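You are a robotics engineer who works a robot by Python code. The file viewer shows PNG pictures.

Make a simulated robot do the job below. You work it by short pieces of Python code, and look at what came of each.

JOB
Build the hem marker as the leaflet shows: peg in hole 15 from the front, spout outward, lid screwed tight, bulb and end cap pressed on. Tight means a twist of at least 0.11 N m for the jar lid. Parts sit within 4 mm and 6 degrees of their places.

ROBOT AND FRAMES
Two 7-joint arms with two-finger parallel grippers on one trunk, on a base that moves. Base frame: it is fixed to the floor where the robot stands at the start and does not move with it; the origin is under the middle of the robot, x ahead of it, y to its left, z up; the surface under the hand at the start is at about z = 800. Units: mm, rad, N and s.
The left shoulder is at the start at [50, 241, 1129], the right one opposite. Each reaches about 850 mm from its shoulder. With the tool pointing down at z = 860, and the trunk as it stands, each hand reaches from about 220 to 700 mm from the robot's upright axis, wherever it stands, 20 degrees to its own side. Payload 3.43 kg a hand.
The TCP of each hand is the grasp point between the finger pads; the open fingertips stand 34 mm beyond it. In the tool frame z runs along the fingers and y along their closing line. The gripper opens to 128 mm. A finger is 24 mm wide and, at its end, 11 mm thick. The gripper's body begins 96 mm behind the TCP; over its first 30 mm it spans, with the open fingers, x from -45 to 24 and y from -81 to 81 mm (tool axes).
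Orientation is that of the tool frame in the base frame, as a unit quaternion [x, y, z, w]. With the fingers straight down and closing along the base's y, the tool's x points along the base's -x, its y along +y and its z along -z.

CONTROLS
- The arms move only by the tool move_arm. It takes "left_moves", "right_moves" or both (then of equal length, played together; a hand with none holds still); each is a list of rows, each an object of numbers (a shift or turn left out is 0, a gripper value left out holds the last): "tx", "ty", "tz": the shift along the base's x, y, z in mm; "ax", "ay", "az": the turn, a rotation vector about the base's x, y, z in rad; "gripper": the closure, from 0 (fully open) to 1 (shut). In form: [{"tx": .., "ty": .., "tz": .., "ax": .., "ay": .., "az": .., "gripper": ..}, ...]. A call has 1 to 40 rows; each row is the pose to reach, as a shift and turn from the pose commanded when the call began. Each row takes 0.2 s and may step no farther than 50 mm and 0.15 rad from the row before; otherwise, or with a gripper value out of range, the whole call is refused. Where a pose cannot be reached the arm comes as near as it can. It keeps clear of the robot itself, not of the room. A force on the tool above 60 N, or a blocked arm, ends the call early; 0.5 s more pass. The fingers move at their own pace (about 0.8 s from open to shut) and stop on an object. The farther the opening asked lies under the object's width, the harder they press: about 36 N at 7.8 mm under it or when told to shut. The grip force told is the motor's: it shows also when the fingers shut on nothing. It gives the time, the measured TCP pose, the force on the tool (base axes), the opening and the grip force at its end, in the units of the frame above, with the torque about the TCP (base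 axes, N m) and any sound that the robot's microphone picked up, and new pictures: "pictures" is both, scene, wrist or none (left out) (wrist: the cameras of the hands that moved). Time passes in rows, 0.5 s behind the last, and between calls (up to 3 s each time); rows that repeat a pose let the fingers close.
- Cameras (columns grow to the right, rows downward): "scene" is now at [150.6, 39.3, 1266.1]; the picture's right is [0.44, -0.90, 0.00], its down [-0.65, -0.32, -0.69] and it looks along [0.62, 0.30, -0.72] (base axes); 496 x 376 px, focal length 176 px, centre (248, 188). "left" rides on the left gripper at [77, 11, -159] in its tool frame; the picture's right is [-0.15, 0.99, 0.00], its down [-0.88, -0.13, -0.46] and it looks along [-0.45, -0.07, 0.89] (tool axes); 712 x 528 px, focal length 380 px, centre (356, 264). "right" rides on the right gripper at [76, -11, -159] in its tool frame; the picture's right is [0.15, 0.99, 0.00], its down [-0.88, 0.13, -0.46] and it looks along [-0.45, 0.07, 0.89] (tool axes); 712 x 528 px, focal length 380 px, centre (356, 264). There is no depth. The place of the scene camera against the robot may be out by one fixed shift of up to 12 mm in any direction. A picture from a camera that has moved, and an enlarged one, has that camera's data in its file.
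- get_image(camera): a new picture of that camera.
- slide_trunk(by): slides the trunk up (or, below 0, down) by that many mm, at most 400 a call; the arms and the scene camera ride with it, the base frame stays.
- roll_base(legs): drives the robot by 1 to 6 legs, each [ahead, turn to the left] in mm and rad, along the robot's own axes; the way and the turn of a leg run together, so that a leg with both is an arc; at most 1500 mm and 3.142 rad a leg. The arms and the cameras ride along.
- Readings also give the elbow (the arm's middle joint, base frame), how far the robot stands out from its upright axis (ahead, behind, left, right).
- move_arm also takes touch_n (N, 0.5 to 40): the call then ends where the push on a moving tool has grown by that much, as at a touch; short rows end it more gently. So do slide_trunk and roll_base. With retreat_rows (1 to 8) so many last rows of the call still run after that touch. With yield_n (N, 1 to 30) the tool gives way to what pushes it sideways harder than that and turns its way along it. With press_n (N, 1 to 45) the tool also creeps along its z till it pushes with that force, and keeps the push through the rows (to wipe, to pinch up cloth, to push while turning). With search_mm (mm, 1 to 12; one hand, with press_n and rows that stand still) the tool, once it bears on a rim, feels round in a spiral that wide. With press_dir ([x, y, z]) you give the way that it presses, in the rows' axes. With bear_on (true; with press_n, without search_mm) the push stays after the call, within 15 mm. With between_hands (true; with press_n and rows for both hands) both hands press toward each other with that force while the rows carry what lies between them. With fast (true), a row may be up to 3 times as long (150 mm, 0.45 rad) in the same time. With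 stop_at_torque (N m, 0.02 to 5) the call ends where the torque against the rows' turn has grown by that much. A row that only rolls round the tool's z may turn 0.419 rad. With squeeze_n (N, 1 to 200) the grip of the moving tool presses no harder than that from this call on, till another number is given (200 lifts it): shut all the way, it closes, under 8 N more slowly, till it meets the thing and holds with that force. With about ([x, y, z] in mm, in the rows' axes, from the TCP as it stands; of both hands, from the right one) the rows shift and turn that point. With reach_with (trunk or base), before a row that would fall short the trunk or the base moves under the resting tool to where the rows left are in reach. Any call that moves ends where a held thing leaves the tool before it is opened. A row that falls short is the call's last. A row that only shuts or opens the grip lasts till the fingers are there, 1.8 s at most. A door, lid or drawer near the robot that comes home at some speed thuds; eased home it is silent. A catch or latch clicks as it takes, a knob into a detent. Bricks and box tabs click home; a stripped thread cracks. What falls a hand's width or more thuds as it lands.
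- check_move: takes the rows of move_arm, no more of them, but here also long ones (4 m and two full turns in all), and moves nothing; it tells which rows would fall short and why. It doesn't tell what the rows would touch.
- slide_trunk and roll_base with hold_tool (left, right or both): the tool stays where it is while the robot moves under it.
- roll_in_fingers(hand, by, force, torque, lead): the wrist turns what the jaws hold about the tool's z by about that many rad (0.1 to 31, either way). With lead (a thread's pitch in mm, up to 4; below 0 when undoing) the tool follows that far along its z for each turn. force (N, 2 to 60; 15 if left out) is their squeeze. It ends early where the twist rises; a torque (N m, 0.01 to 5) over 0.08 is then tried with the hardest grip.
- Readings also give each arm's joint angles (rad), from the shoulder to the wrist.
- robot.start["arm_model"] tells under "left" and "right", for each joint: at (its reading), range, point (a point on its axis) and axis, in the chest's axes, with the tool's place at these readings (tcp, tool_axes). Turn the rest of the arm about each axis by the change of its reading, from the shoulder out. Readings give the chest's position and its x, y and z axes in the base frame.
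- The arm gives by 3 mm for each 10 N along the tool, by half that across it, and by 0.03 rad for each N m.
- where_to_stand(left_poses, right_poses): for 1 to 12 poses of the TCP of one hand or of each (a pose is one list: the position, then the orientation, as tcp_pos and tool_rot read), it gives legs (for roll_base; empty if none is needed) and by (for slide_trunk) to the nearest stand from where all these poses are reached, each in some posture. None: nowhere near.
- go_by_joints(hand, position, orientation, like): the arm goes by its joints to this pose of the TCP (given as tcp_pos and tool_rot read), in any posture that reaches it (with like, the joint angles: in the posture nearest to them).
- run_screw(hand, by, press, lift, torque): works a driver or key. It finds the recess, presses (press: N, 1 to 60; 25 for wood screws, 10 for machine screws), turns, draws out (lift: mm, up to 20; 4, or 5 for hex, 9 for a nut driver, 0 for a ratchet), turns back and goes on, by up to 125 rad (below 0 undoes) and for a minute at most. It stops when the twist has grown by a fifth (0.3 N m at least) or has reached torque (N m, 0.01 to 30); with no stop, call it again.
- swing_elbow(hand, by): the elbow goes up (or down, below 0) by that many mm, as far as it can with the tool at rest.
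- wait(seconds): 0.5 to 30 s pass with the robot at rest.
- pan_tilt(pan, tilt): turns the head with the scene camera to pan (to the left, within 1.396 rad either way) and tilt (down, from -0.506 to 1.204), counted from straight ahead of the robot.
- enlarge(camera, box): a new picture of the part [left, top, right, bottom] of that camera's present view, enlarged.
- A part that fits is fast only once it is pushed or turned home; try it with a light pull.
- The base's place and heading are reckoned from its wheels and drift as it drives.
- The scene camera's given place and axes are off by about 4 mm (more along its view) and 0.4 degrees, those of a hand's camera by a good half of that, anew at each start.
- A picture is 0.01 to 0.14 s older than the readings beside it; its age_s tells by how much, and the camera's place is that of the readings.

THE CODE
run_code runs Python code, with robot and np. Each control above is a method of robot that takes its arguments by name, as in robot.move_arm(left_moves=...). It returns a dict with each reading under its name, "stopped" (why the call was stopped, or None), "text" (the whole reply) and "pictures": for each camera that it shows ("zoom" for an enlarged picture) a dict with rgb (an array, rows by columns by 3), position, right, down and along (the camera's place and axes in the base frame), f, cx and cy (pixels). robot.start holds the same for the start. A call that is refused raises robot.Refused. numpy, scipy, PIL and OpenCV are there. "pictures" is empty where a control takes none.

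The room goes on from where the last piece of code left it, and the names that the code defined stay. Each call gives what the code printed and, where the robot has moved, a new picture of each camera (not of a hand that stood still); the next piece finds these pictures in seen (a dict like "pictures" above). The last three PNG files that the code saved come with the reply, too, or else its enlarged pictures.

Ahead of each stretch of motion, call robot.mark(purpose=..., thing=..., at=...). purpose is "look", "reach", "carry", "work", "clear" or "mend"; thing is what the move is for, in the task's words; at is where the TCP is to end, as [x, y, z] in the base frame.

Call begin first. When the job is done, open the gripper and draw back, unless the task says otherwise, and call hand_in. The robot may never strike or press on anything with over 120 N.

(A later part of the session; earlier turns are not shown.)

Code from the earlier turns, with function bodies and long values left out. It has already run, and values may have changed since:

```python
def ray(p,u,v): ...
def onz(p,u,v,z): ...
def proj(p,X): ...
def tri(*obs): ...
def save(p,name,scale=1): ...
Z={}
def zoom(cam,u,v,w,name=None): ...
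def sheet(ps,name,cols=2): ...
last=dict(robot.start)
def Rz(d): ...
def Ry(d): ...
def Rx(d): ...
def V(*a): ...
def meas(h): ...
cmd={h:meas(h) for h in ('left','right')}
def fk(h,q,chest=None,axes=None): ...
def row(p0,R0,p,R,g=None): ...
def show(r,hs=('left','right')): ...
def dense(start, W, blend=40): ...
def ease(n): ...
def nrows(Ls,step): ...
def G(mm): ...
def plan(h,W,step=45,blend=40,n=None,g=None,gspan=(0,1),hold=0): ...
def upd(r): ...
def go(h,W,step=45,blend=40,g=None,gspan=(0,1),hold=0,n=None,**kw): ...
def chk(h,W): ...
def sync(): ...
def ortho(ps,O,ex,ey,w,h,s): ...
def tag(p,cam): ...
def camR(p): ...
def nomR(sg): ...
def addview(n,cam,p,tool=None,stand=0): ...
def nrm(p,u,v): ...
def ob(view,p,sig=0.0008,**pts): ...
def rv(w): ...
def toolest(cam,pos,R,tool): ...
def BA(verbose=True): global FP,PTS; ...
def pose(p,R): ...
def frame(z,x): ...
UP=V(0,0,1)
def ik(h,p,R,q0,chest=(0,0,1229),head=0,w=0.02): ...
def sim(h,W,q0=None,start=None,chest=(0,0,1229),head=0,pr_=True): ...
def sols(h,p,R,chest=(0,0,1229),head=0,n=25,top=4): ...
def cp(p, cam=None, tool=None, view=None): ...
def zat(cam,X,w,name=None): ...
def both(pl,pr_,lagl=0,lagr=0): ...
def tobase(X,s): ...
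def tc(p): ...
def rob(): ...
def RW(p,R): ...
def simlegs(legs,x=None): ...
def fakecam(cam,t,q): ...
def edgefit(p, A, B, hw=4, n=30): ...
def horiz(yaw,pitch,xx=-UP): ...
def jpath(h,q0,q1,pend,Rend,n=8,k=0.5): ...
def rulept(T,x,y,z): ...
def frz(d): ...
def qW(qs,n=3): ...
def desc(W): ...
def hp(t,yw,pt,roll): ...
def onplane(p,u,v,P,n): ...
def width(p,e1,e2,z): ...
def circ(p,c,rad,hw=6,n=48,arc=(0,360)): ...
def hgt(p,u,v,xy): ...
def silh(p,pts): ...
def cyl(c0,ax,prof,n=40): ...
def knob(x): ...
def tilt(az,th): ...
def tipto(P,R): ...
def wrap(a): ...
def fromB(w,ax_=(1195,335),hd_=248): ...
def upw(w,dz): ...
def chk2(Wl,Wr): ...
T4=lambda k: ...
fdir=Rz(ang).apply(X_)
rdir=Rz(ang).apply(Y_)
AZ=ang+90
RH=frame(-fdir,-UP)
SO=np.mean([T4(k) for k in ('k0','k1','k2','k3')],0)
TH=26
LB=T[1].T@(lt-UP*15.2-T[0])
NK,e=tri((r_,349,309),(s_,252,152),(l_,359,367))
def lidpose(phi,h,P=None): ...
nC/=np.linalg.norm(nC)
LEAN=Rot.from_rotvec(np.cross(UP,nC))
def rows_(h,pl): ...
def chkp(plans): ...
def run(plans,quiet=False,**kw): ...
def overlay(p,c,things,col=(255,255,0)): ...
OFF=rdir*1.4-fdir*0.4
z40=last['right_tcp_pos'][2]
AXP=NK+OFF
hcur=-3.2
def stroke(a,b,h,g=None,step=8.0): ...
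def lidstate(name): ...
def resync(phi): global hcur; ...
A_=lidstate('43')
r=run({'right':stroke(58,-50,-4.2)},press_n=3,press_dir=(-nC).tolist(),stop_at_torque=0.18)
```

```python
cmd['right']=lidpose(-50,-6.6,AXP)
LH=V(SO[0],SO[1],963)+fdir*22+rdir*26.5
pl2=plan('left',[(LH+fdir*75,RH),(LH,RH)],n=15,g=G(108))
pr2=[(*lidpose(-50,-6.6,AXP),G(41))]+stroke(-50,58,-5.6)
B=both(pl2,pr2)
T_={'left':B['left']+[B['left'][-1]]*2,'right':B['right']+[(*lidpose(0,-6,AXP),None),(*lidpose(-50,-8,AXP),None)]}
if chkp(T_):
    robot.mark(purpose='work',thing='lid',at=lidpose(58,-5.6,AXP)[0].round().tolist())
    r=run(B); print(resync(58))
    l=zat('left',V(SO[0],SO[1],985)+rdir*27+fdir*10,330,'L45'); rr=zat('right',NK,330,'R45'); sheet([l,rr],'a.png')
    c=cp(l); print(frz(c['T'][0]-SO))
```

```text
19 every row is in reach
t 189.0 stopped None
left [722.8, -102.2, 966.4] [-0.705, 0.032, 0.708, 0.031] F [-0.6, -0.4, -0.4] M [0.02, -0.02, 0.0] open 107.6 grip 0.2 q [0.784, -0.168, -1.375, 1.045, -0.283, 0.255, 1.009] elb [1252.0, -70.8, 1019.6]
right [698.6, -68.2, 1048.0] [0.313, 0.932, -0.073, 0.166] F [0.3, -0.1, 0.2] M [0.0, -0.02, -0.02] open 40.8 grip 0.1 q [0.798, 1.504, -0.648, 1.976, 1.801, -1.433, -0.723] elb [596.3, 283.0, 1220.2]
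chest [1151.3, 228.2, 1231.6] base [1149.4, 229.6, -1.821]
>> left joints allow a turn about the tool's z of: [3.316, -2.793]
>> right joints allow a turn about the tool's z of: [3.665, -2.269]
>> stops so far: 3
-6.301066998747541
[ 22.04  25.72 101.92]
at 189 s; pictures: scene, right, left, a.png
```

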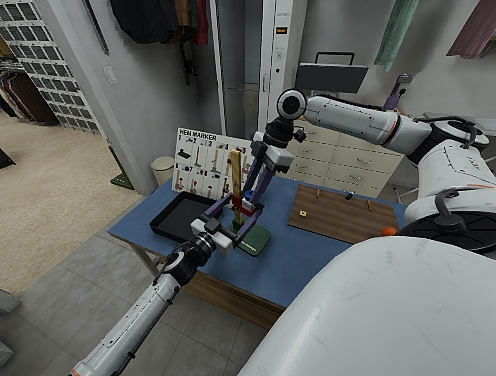

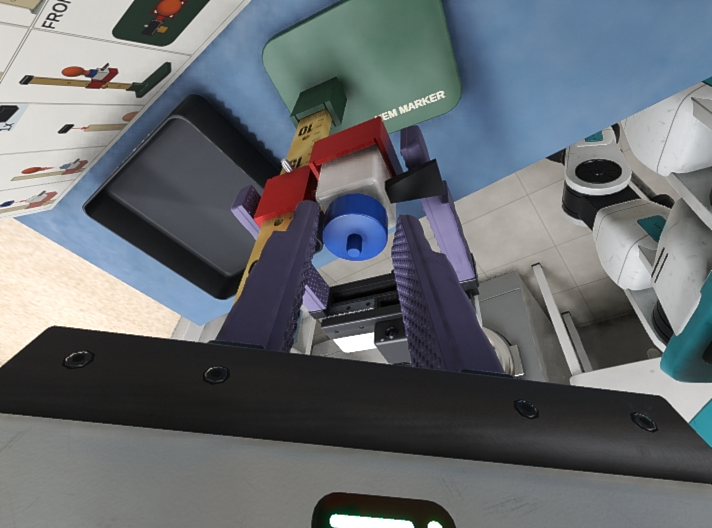

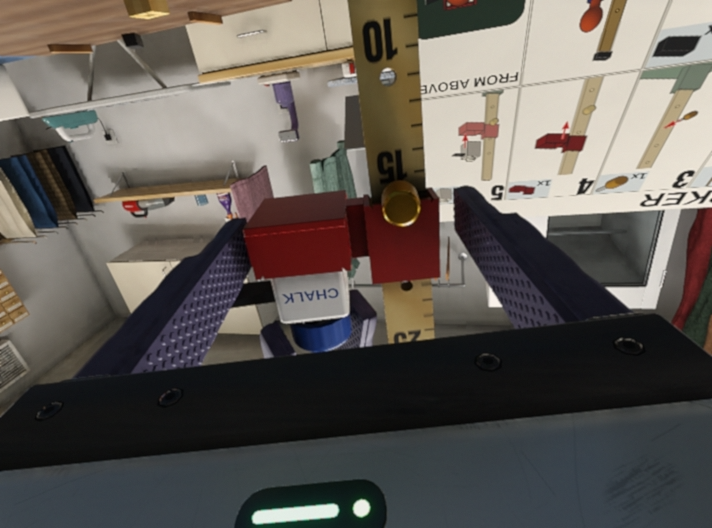

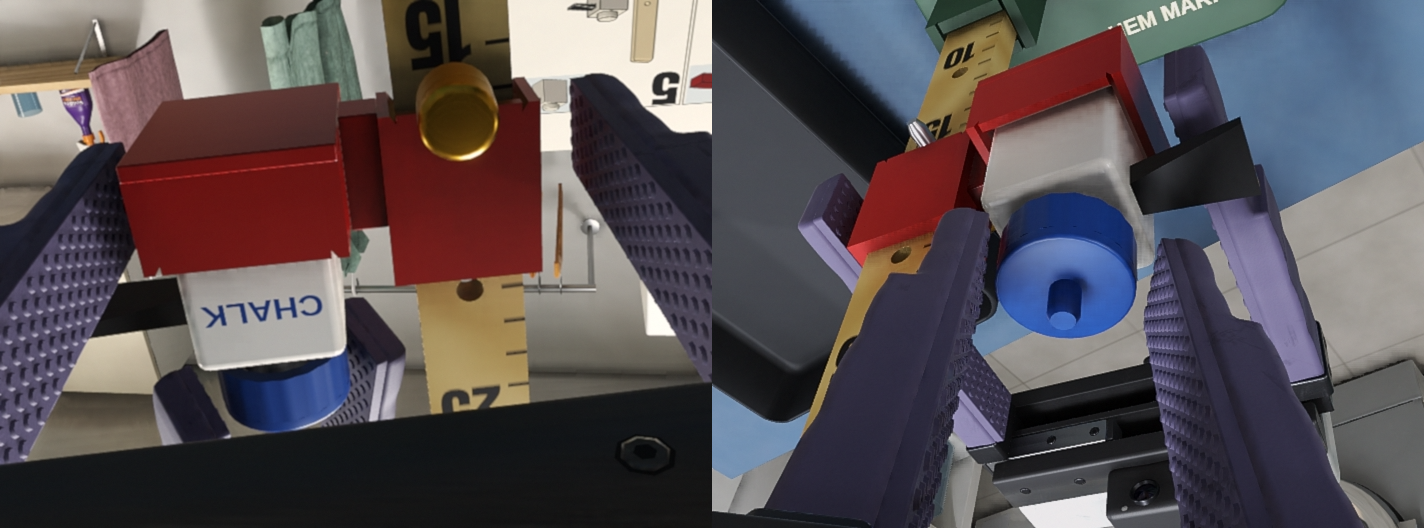

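```python
p=tc(Z['L45']); ya=np.mean([onz(p,118,167,-0.6)[1],onz(p,143,277,-0.6)[1]]); yb=np.mean([onz(p,540,102,12.6)[1],onz(p,541,200,12.6)[1]]); print(ya,yb,yb-ya)
def lidoff(p,u,v):
    c=cp(p); T=c['T']; want=rulept(T,*LB)+nC*26.5; d=onplane(c,u,v,want,nC)-want; return d
d=lidoff(Z['R45'],351,322); print('lid offset',frz(d))
LH2=LH+RH.apply([0,(ya+yb)/2,0])-UP*2
r=run({'left':[(LH2,RH,G(96)),(LH2,RH,1.0),(LH2,RH,1.0)]},squeeze_n=12)
hg=-5.4
r=run({'right':[(*lidpose(58,hg,AXP),1.0)]*2})
r=run({'right':stroke(58,-50,hg)},press_n=3,press_dir=(-nC).tolist(),stop_at_torque=0.18); show(r,('left',))
sheet(lidstate('46'),'a.png')
```

```text
-45.90860893049437 42.95622344648842 88.86483237698279
lid offset [-0.51 -0.55  0.03]
t 190.9 stopped None
left [723.9, -100.7, 965.4] [-0.705, 0.032, 0.708, 0.032] F [0.3, -0.3, -0.1] M [0.05, 0.01, 0.03] open 89.3 grip 9.7 q [0.777, -0.169, -1.374, 1.045, -0.284, 0.255, 1.004] elb [1248.1, -70.3, 1019.9]
chest [1151.3, 228.1, 1231.6] base [1149.4, 229.6, -1.821]
>> left joints allow a turn about the tool's z of: [3.142, -2.793]
>> stops so far: 3
t 191.9 stopped None
right [697.9, -67.9, 1048.4] [0.314, 0.932, -0.073, 0.165] F [-0.2, -0.2, -1.0] M [0.01, 0.0, 0.01] open 32.5 grip 36.3 q [0.799, 1.503, -0.646, 1.974, 1.799, -1.436, -0.719] elb [596.3, 283.0, 1220.2]
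chest [1151.3, 228.1, 1231.6] base [1149.4, 229.6, -1.821]
>> right joints allow a turn about the tool's z of: [3.665, -2.269]
>> stops so far: 3
t 195.5 stopped None
right [715.0, -68.7, 1047.3] [0.939, 0.288, -0.178, 0.065] F [0.1, 0.5, 2.2] M [-0.03, -0.03, 0.04] open 32.5 grip 36.2 q [0.888, 1.176, -0.667, 2.302, 1.148, -1.941, 1.585] elb [607.6, 200.9, 1162.9]
chest [1151.4, 228.3, 1231.6] base [1149.4, 229.6, -1.821]
>> right joints allow a turn about the tool's z of: [1.396, -4.538]
>> stops so far: 3
t 195.5 stopped None
left [724.1, -100.8, 965.3] [-0.705, 0.032, 0.708, 0.031] F [-0.4, 0.0, -0.5] M [-0.02, 0.06, -0.03] open 89.3 grip 9.3 q [0.777, -0.169, -1.374, 1.044, -0.284, 0.258, 1.002] elb [1250.3, -70.8, 1019.1]
chest [1151.4, 228.3, 1231.6] base [1149.4, 229.6, -1.821]
>> right joints allow a turn about the tool's z of: [1.396, -4.538]
>> stops so far: 3
kin [ 0.48 -0.49 -6.9 ] phi -50.9
at 195 s; pictures: scene, right, left, a.png
```

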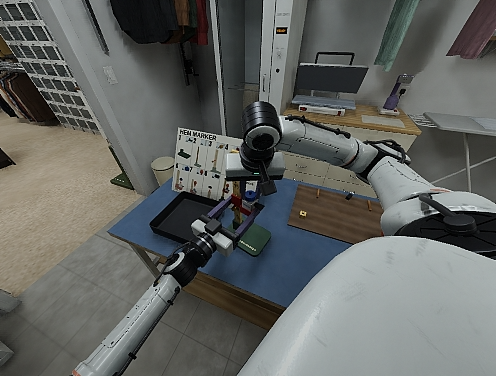

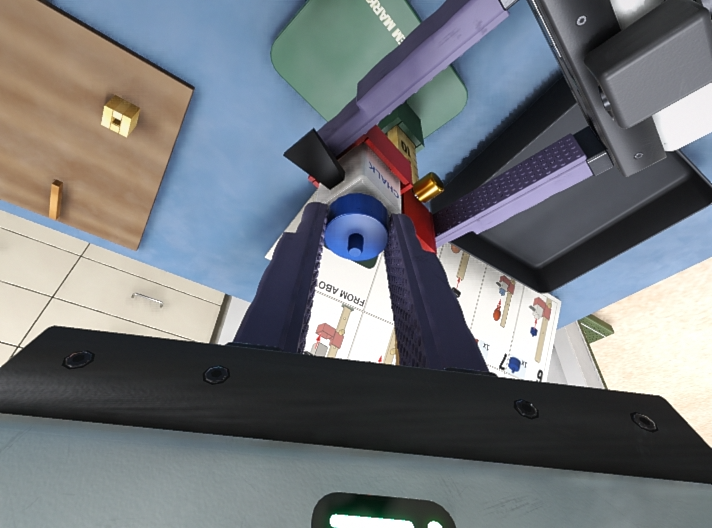

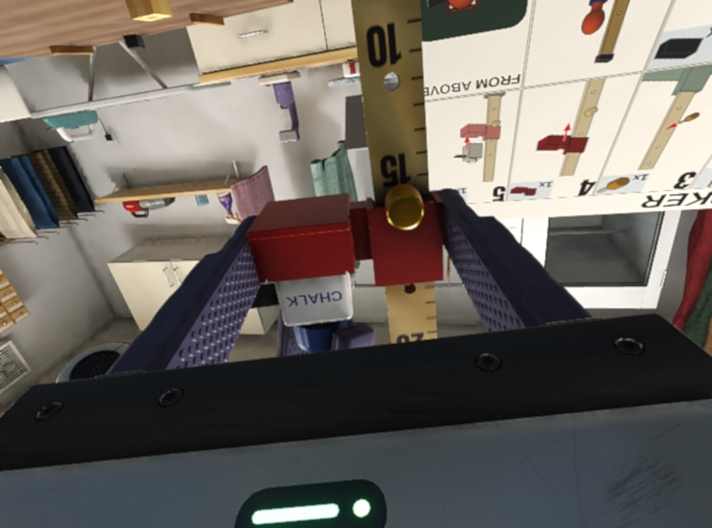

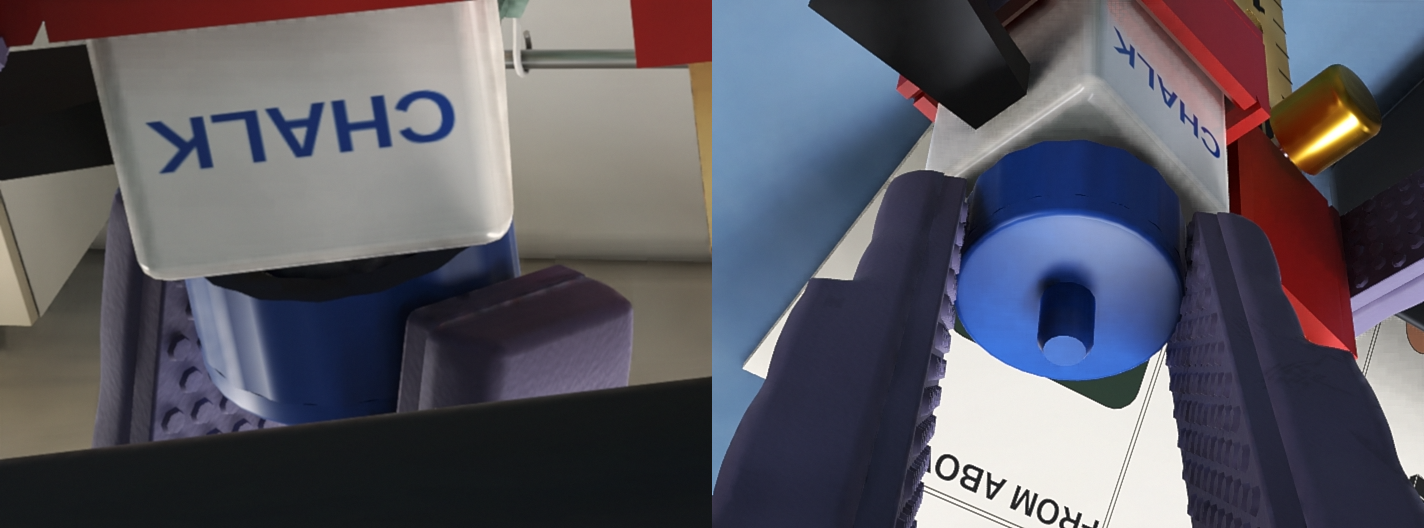

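```python
def cycle(name):
    global hg
    cmd['right']=lidpose(-50,hg-1.9,AXP); hg-=0.9
    r=run({'right':[(*cmd['right'],G(41))]+stroke(-50,58,hg)},quiet=True)
    if r['stopped']: show(r); return r,[]
    h=resync(58); print('free height',h)
    if abs(h-hg)<0.8: cmd['right']=lidpose(58,hg,AXP)
    r=run({'right':[(*lidpose(58,hg,AXP),1.0)]*2},quiet=True); print('opening',r['right_opening'])
    if not 30<r['right_opening']<35: show(r); r['stopped']='grip'; return r,[]
    r=run({'right':stroke(58,-50,hg)},press_n=3,press_dir=(-nC).tolist(),stop_at_torque=0.18); print('left',r['left_ft_force'],r['left_moment'])
    return r,lidstate(name)
robot.mark(purpose='work',thing='lid',at=lidpose(-50,-8,AXP)[0].round().tolist())
ims=[]
for name in ('47','48'):
    r,im_=cycle(name); ims+=im_
    if r['stopped'] or r['right_moment'][2]>0.11: break
sheet(ims,'a.png')
```

```text
free height -7.146759649361105
opening 33.1
t 204.3 stopped None
right [713.8, -67.9, 1047.7] [0.938, 0.291, -0.177, 0.064] F [-1.0, 1.3, 3.8] M [0.06, 0.15, -0.01] open 33.1 grip 35.8 q [0.885, 1.176, -0.661, 2.299, 1.15, -1.939, 1.578] elb [606.5, 203.1, 1163.0]
chest [1151.4, 228.4, 1231.6] base [1149.4, 229.6, -1.821]
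>> right joints allow a turn about the tool's z of: [1.396, -4.538]
>> stops so far: 3
left [1.1, 0.5, -0.4] [-0.14, -0.05, -0.03]
kin [-0.74 -0.3  -6.42] phi -50.5
free height -7.1113438324594735
opening 32.6
t 213.1 stopped None
right [713.2, -68.6, 1047.1] [0.939, 0.287, -0.177, 0.065] F [-1.1, 0.6, 2.7] M [0.03, 0.11, -0.02] open 32.6 grip 35.7 q [0.902, 1.182, -0.682, 2.297, 1.154, -1.934, 1.588] elb [605.8, 201.4, 1162.0]
chest [1151.4, 227.9, 1230.1] base [1149.4, 229.6, -1.821]
>> right joints allow a turn about the tool's z of: [1.396, -4.538]
>> stops so far: 3
left [0.1, -0.5, -0.3] [0.0, 0.1, -0.08]
kin [-1.16 -1.07 -7.6 ] phi -51.0
at 213 s; pictures: scene, a.png
```

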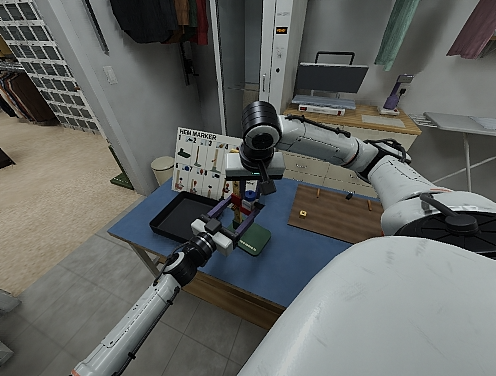

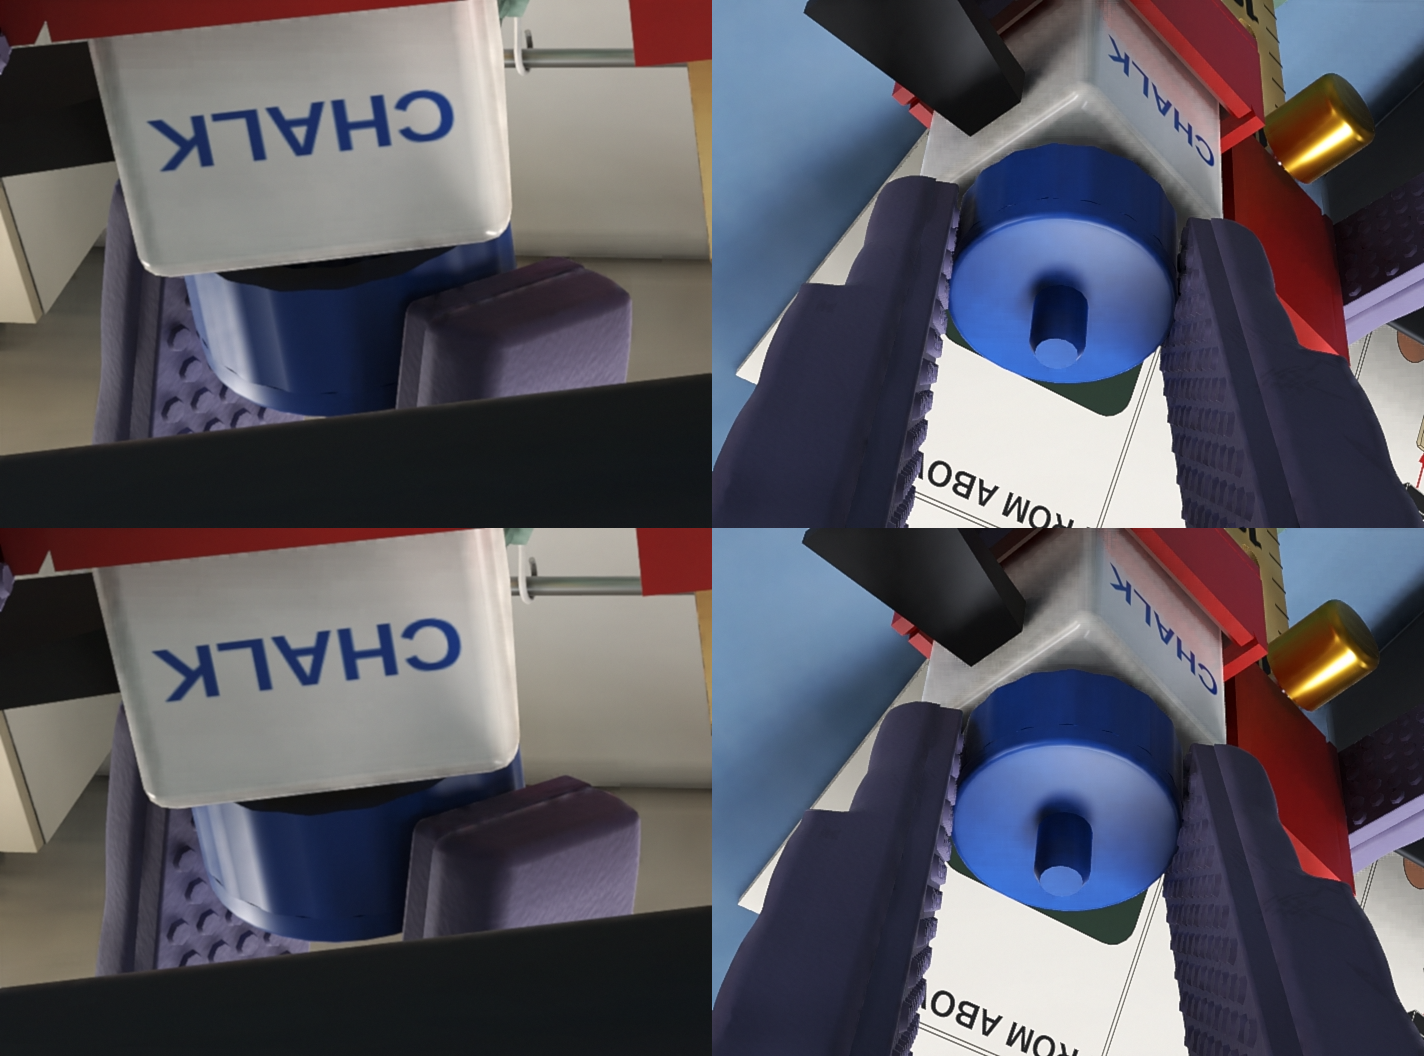

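```python
r,im_=cycle('49'); sheet(im_,'a.png')
```

```text
free height -9.40027690658454
opening 32.6
t 221.6 stopped None
right [715.1, -68.9, 1045.1] [0.939, 0.288, -0.179, 0.063] F [-0.5, 0.1, 2.0] M [0.05, 0.02, -0.03] open 32.6 grip 36.1 q [0.88, 1.175, -0.665, 2.302, 1.141, -1.941, 1.585] elb [607.0, 201.6, 1161.5]
chest [1151.7, 227.8, 1231.4] base [1149.4, 229.6, -1.821]
>> right joints allow a turn about the tool's z of: [1.396, -4.538]
>> stops so far: 3
left [0.2, -1.2, -0.2] [-0.02, 0.03, -0.04]
kin [ 0.22 -0.29 -8.83] phi -50.9
at 222 s; pictures: scene, left, a.png
```

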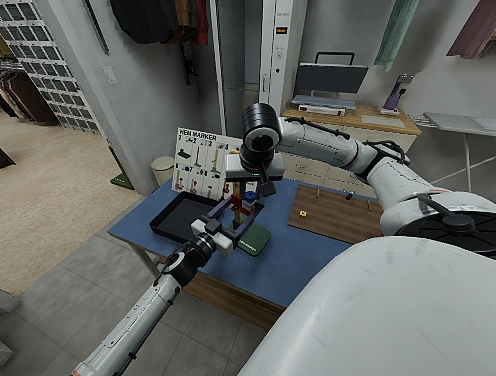

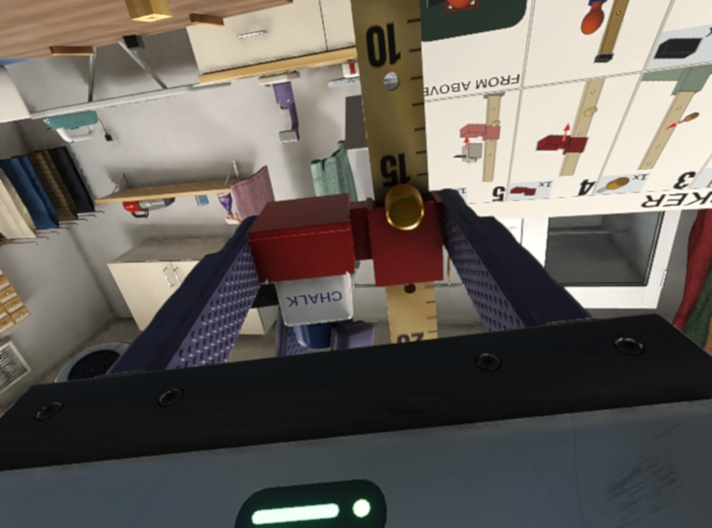

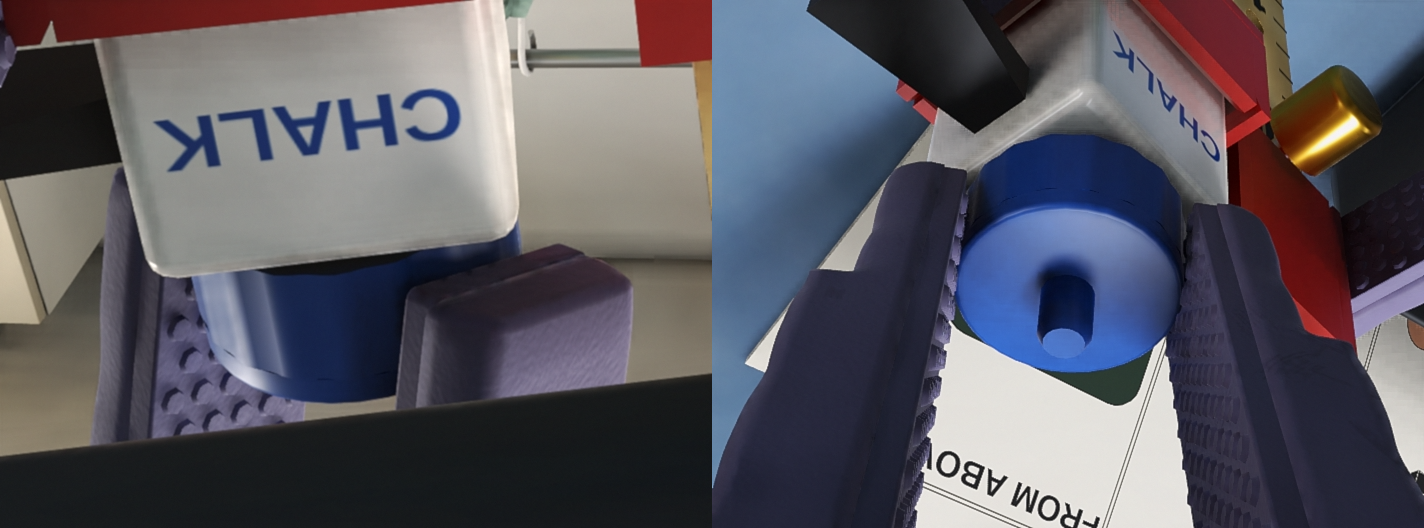

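```python
cmd['right']=lidpose(-50,hg-2.6,AXP); hg=-8.2
r=run({'right':[(*lidpose(-50,hg-1.3,AXP),G(41))]+stroke(-50,58,hg)},quiet=True); print(r['stopped'])
h=resync(58); print('free height',h)
if abs(h-hg)<0.8: cmd['right']=lidpose(58,hg,AXP)
r=run({'right':[(*lidpose(58,hg,AXP),1.0)]*2}); A_=lidstate('50a')
r=run({'right':stroke(58,-50,hg,step=5.5)},press_n=3,press_dir=(-nC).tolist(),stop_at_torque=0.18); print('left',r['left_ft_force'],r['left_moment'])
sheet(A_+lidstate('50'),'a.png')
```

```text
None
free height -7.410751988207686
t 226.2 stopped None
right [698.5, -70.3, 1047.0] [0.312, 0.933, -0.073, 0.163] F [-0.1, 0.8, -0.4] M [-0.01, 0.01, 0.0] open 32.9 grip 35.8 q [0.824, 1.494, -0.665, 1.967, 1.794, -1.445, -0.723] elb [599.4, 280.3, 1216.4]
chest [1152.5, 228.2, 1230.0] base [1149.4, 229.6, -1.821]
>> right joints allow a turn about the tool's z of: [3.665, -2.269]
>> stops so far: 3
kin [-0.21 -1.87 -7.74] phi 58.6
t 230.2 stopped stopped in row 16 (right hand): the torque grew by the amount asked; the commanded pose is now the measured one
right [708.4, -65.8, 1045.6] [0.808, 0.557, -0.158, 0.108] F [-0.8, -0.2, 0.2] M [0.02, 0.0, 0.0] open 32.9 grip 35.5 q [0.803, 1.471, -0.635, 2.325, 1.326, -1.513, 0.92] elb [596.9, 277.8, 1213.5]
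chest [1152.5, 228.3, 1229.9] base [1149.4, 229.6, -1.821]
>> right joints allow a turn about the tool's z of: [2.094, -3.84]
>> stops so far: 3
>> stopped in row 16 (right hand): the torque grew by the amount asked; the commanded pose is now the measured one
left [-0.3, -0.7, -0.2] [-0.01, -0.01, 0.05]
kin [-0.88 -1.23 -8.7 ] phi -15.6
at 230 s; pictures: scene, right, left, a.png
```

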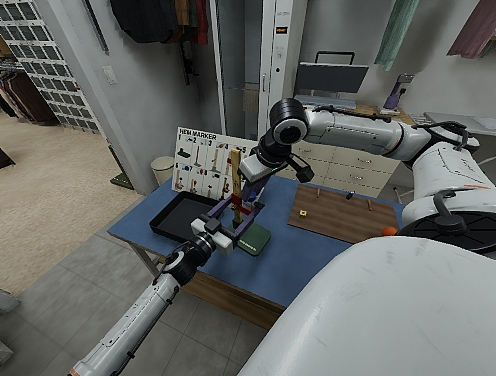

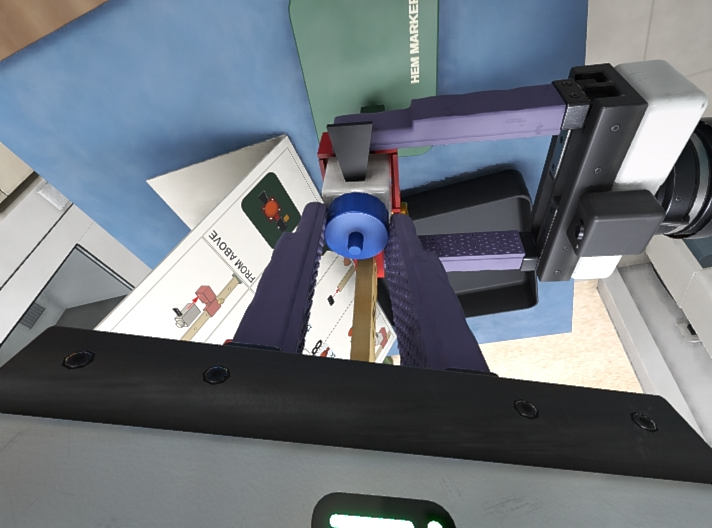

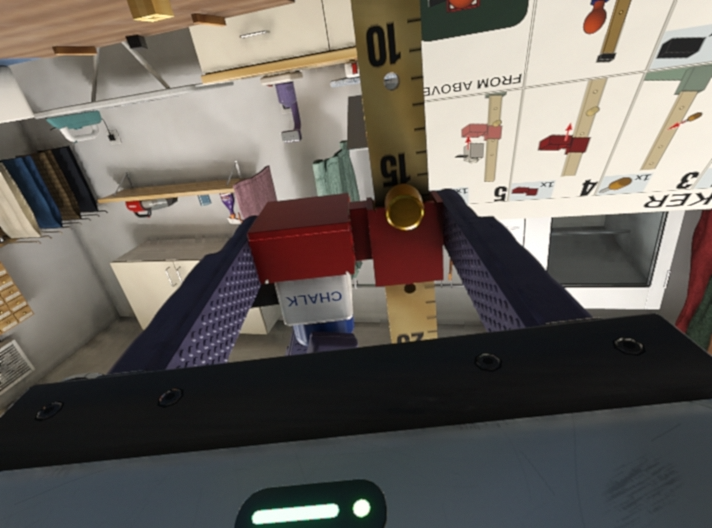

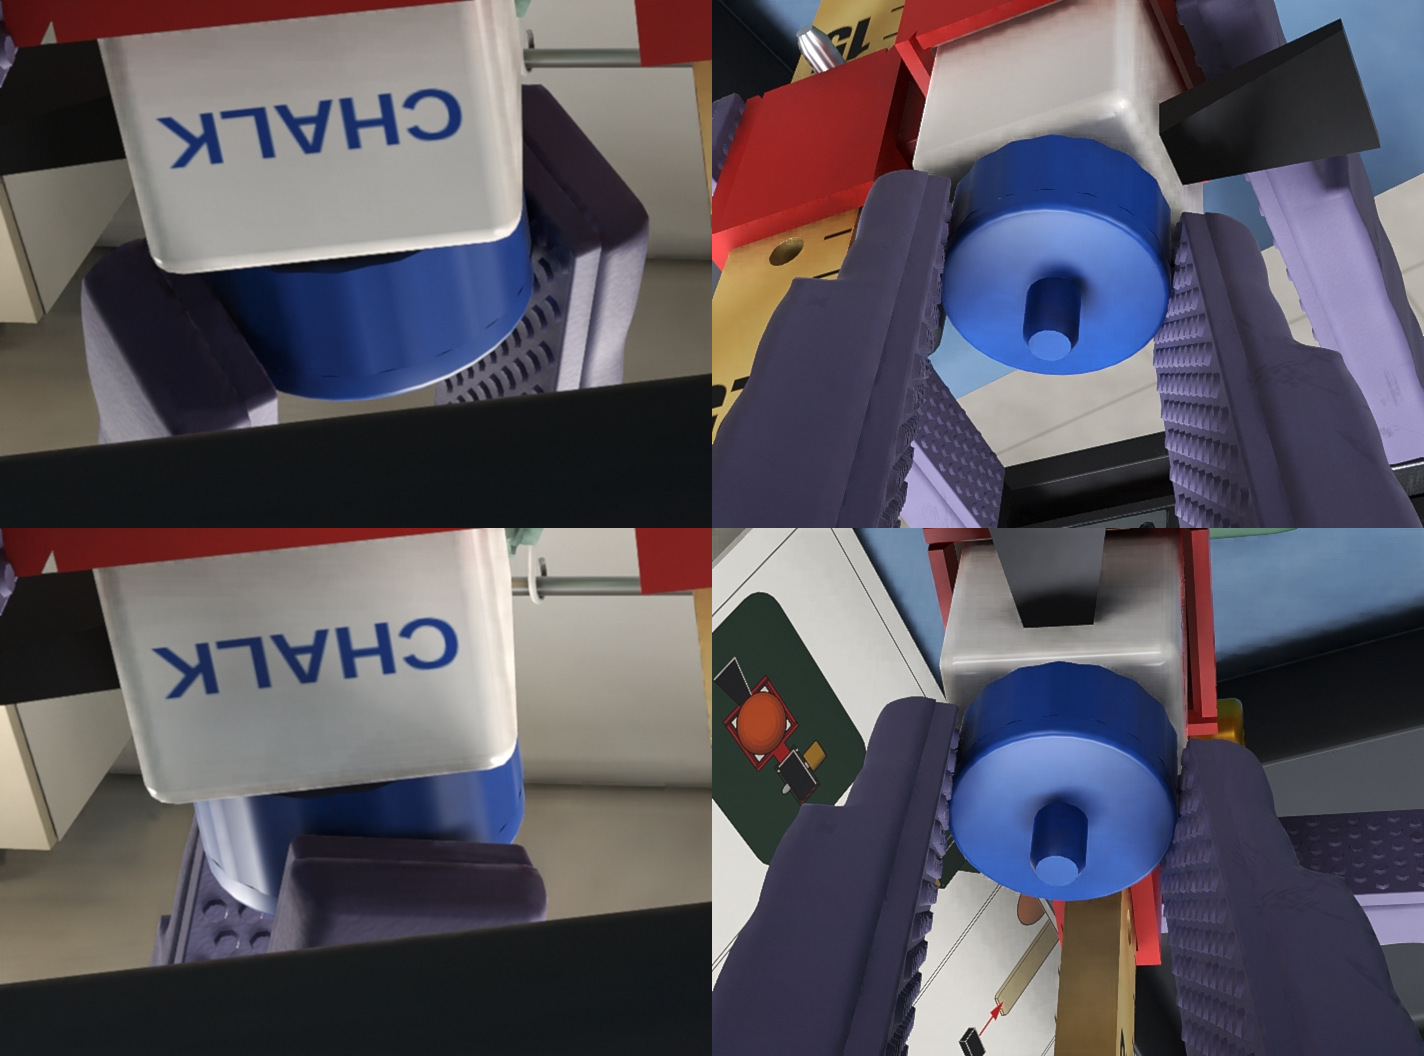

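```python
ph=-15.6; cmd['right']=lidpose(ph,-8.7,AXP)
robot.mark(purpose='work',thing='lid',at=cmd['right'][0].round().tolist())
r=run({'right':[(*lidpose(ph-a,-9.0,AXP),None) for a in (0.7,1.4,2.0,2.0,2.0)]},stop_at_torque=0.24); print('left',r['left_ft_force'],r['left_moment'])
sheet(lidstate('51'),'a.png')
```

```text
t 232.3 stopped None
right [709.9, -65.6, 1046.4] [0.817, 0.545, -0.159, 0.105] F [-0.9, -0.1, -3.3] M [-0.03, 0.01, 0.16] open 32.9 grip 36.1 q [0.81, 1.454, -0.632, 2.328, 1.318, -1.541, 0.956] elb [597.0, 269.6, 1206.4]
chest [1152.4, 228.1, 1229.9] base [1149.4, 229.6, -1.821]
>> right joints allow a turn about the tool's z of: [2.094, -3.84]
>> stops so far: 3
left [0.4, 0.0, 1.7] [0.08, 0.02, -0.17]
kin [ 0.09 -0.96 -7.35] phi -17.3
at 232 s; pictures: scene, left, a.png
```

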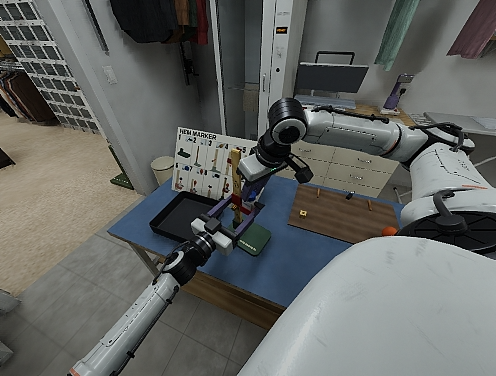

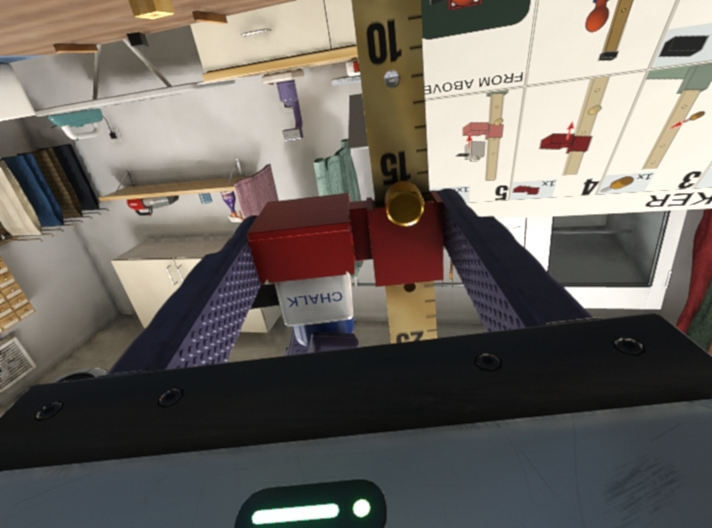

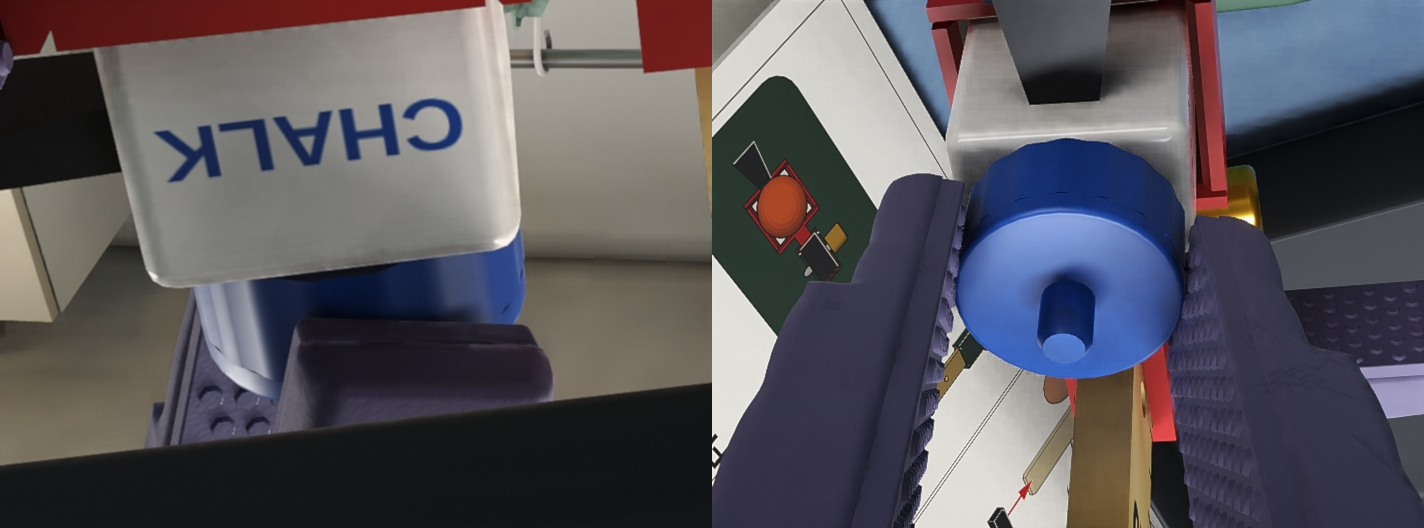

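```python
pA,RA=lidpose(ph+0.5,-10.4,AXP); back=-RA.apply(UP)
robot.mark(purpose='clear',thing='lid',at=(pA+back*45).round().tolist())
r=run({'right':[(pA,RA,None),(pA,RA,G(46)),(pA+back*10,RA,None),(pA+back*32,RA,None),(pA+back*48,RA,None)]}); print('left',r['left_ft_force'],r['left_moment'])
p=zat('right',NK+UP*0,200,'R52'); save(p,'a.png')
BC=T4(V(549.8,499.8,846.3)); NB=NK+nC*(-9.4+15.2)
def bulbgrip(az): R=tilt(az,TH); return tipto(BC+R.apply(UP)*12,R)
for az in (-40,0,40,85,130):
    GB=bulbgrip(az); Rp=LEAN*tilt(AZ,TH); PB=tipto(NB+nC*(38.5+16)+Rp.apply(UP)*12,Rp)
    W=[(V(560,200,1080),tilt((az+70)/2,24)),upw(GB,90),GB,upw(GB,90),(V(580,180,1100),tilt((az+85)/2,TH)),upw(PB,30),PB]
    print(az,end=' '); chkp({'right':plan('right',W)})
    print('   ',ik('right',*GB,V(0.6,1.9,-1,1.8,1.4,-1,1),last['chest position'],np.degrees(last['robot x, y, heading'][2])))
```

```text
t 234.0 stopped None
right [715.8, -48.5, 1089.3] [0.806, 0.56, -0.159, 0.108] F [0.0, -0.4, -0.3] M [0.02, -0.01, 0.0] open 45.8 grip 0.1 q [0.895, 1.485, -0.545, 2.351, 1.466, -1.634, 0.916] elb [598.3, 277.5, 1217.4]
chest [1152.5, 228.2, 1229.9] base [1149.4, 229.6, -1.821]
>> right joints allow a turn about the tool's z of: [2.094, -3.84]
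>> stops so far: 3
left [0.0, 0.5, 0.7] [-0.01, 0.01, -0.02]
-40 37 every row is in reach
    (array([ 0.567,  2.107, -1.747,  1.914,  1.036, -0.619,  2.322]), np.float64(0.0007501127611171796), np.float64(0.45842511306205314), array([ 658.063,  384.47 , 1347.295]))
0 30 right hand would fall short: row 9, 10, 11, 12, 13, 14, 15, 16, 17, 18, 19, 20 (row 9: joint 2 at its end (1 is at the shoulder); short by 4.0 mm and 0.017 rad; another posture of the arm reaches the last pose; with reach_with the robot looks for a place from which the rows are in reach)
    (array([ 0.878,  2.277, -2.063,  1.938,  0.62 , -0.318,  1.822]), np.float64(0.0006727973170760803), np.float64(0.2885359602260764), array([ 704.085,  446.49 , 1342.562]))
40 30 right hand would fall short: row 9, 10, 11, 12, 13, 14, 15, 16, 17, 18, 19, 20 (row 9: joint 2, 6 at its end (1 is at the shoulder); short by 5.0 mm and 0.0 rad; another posture of the arm reaches the last pose; with reach_with the robot looks for a place from which the rows are in reach)
    (array([ 0.185,  2.039, -2.005,  1.713,  1.421,  0.617,  0.7  ]), np.float64(0.0004750841173843608), np.float64(0.5262968337217386), array([ 638.178,  340.022, 1349.991]))
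85 31 every row is in reach
    (array([ 0.392,  1.917, -2.193,  1.289,  0.778,  0.967,  0.616]), np.float64(0.0006845672972306427), np.float64(0.3723613998815565), array([ 629.743,  356.768, 1308.498]))
130 31 every row is in reach
    (array([ 0.021,  1.696, -1.948,  0.853,  0.58 ,  1.343,  0.224]), np.float64(0.0011686668973585222), np.float64(0.6177900934486997), array([ 608.12 ,  323.762, 1249.841]))
at 234 s; pictures: scene, right, left, a.png
```

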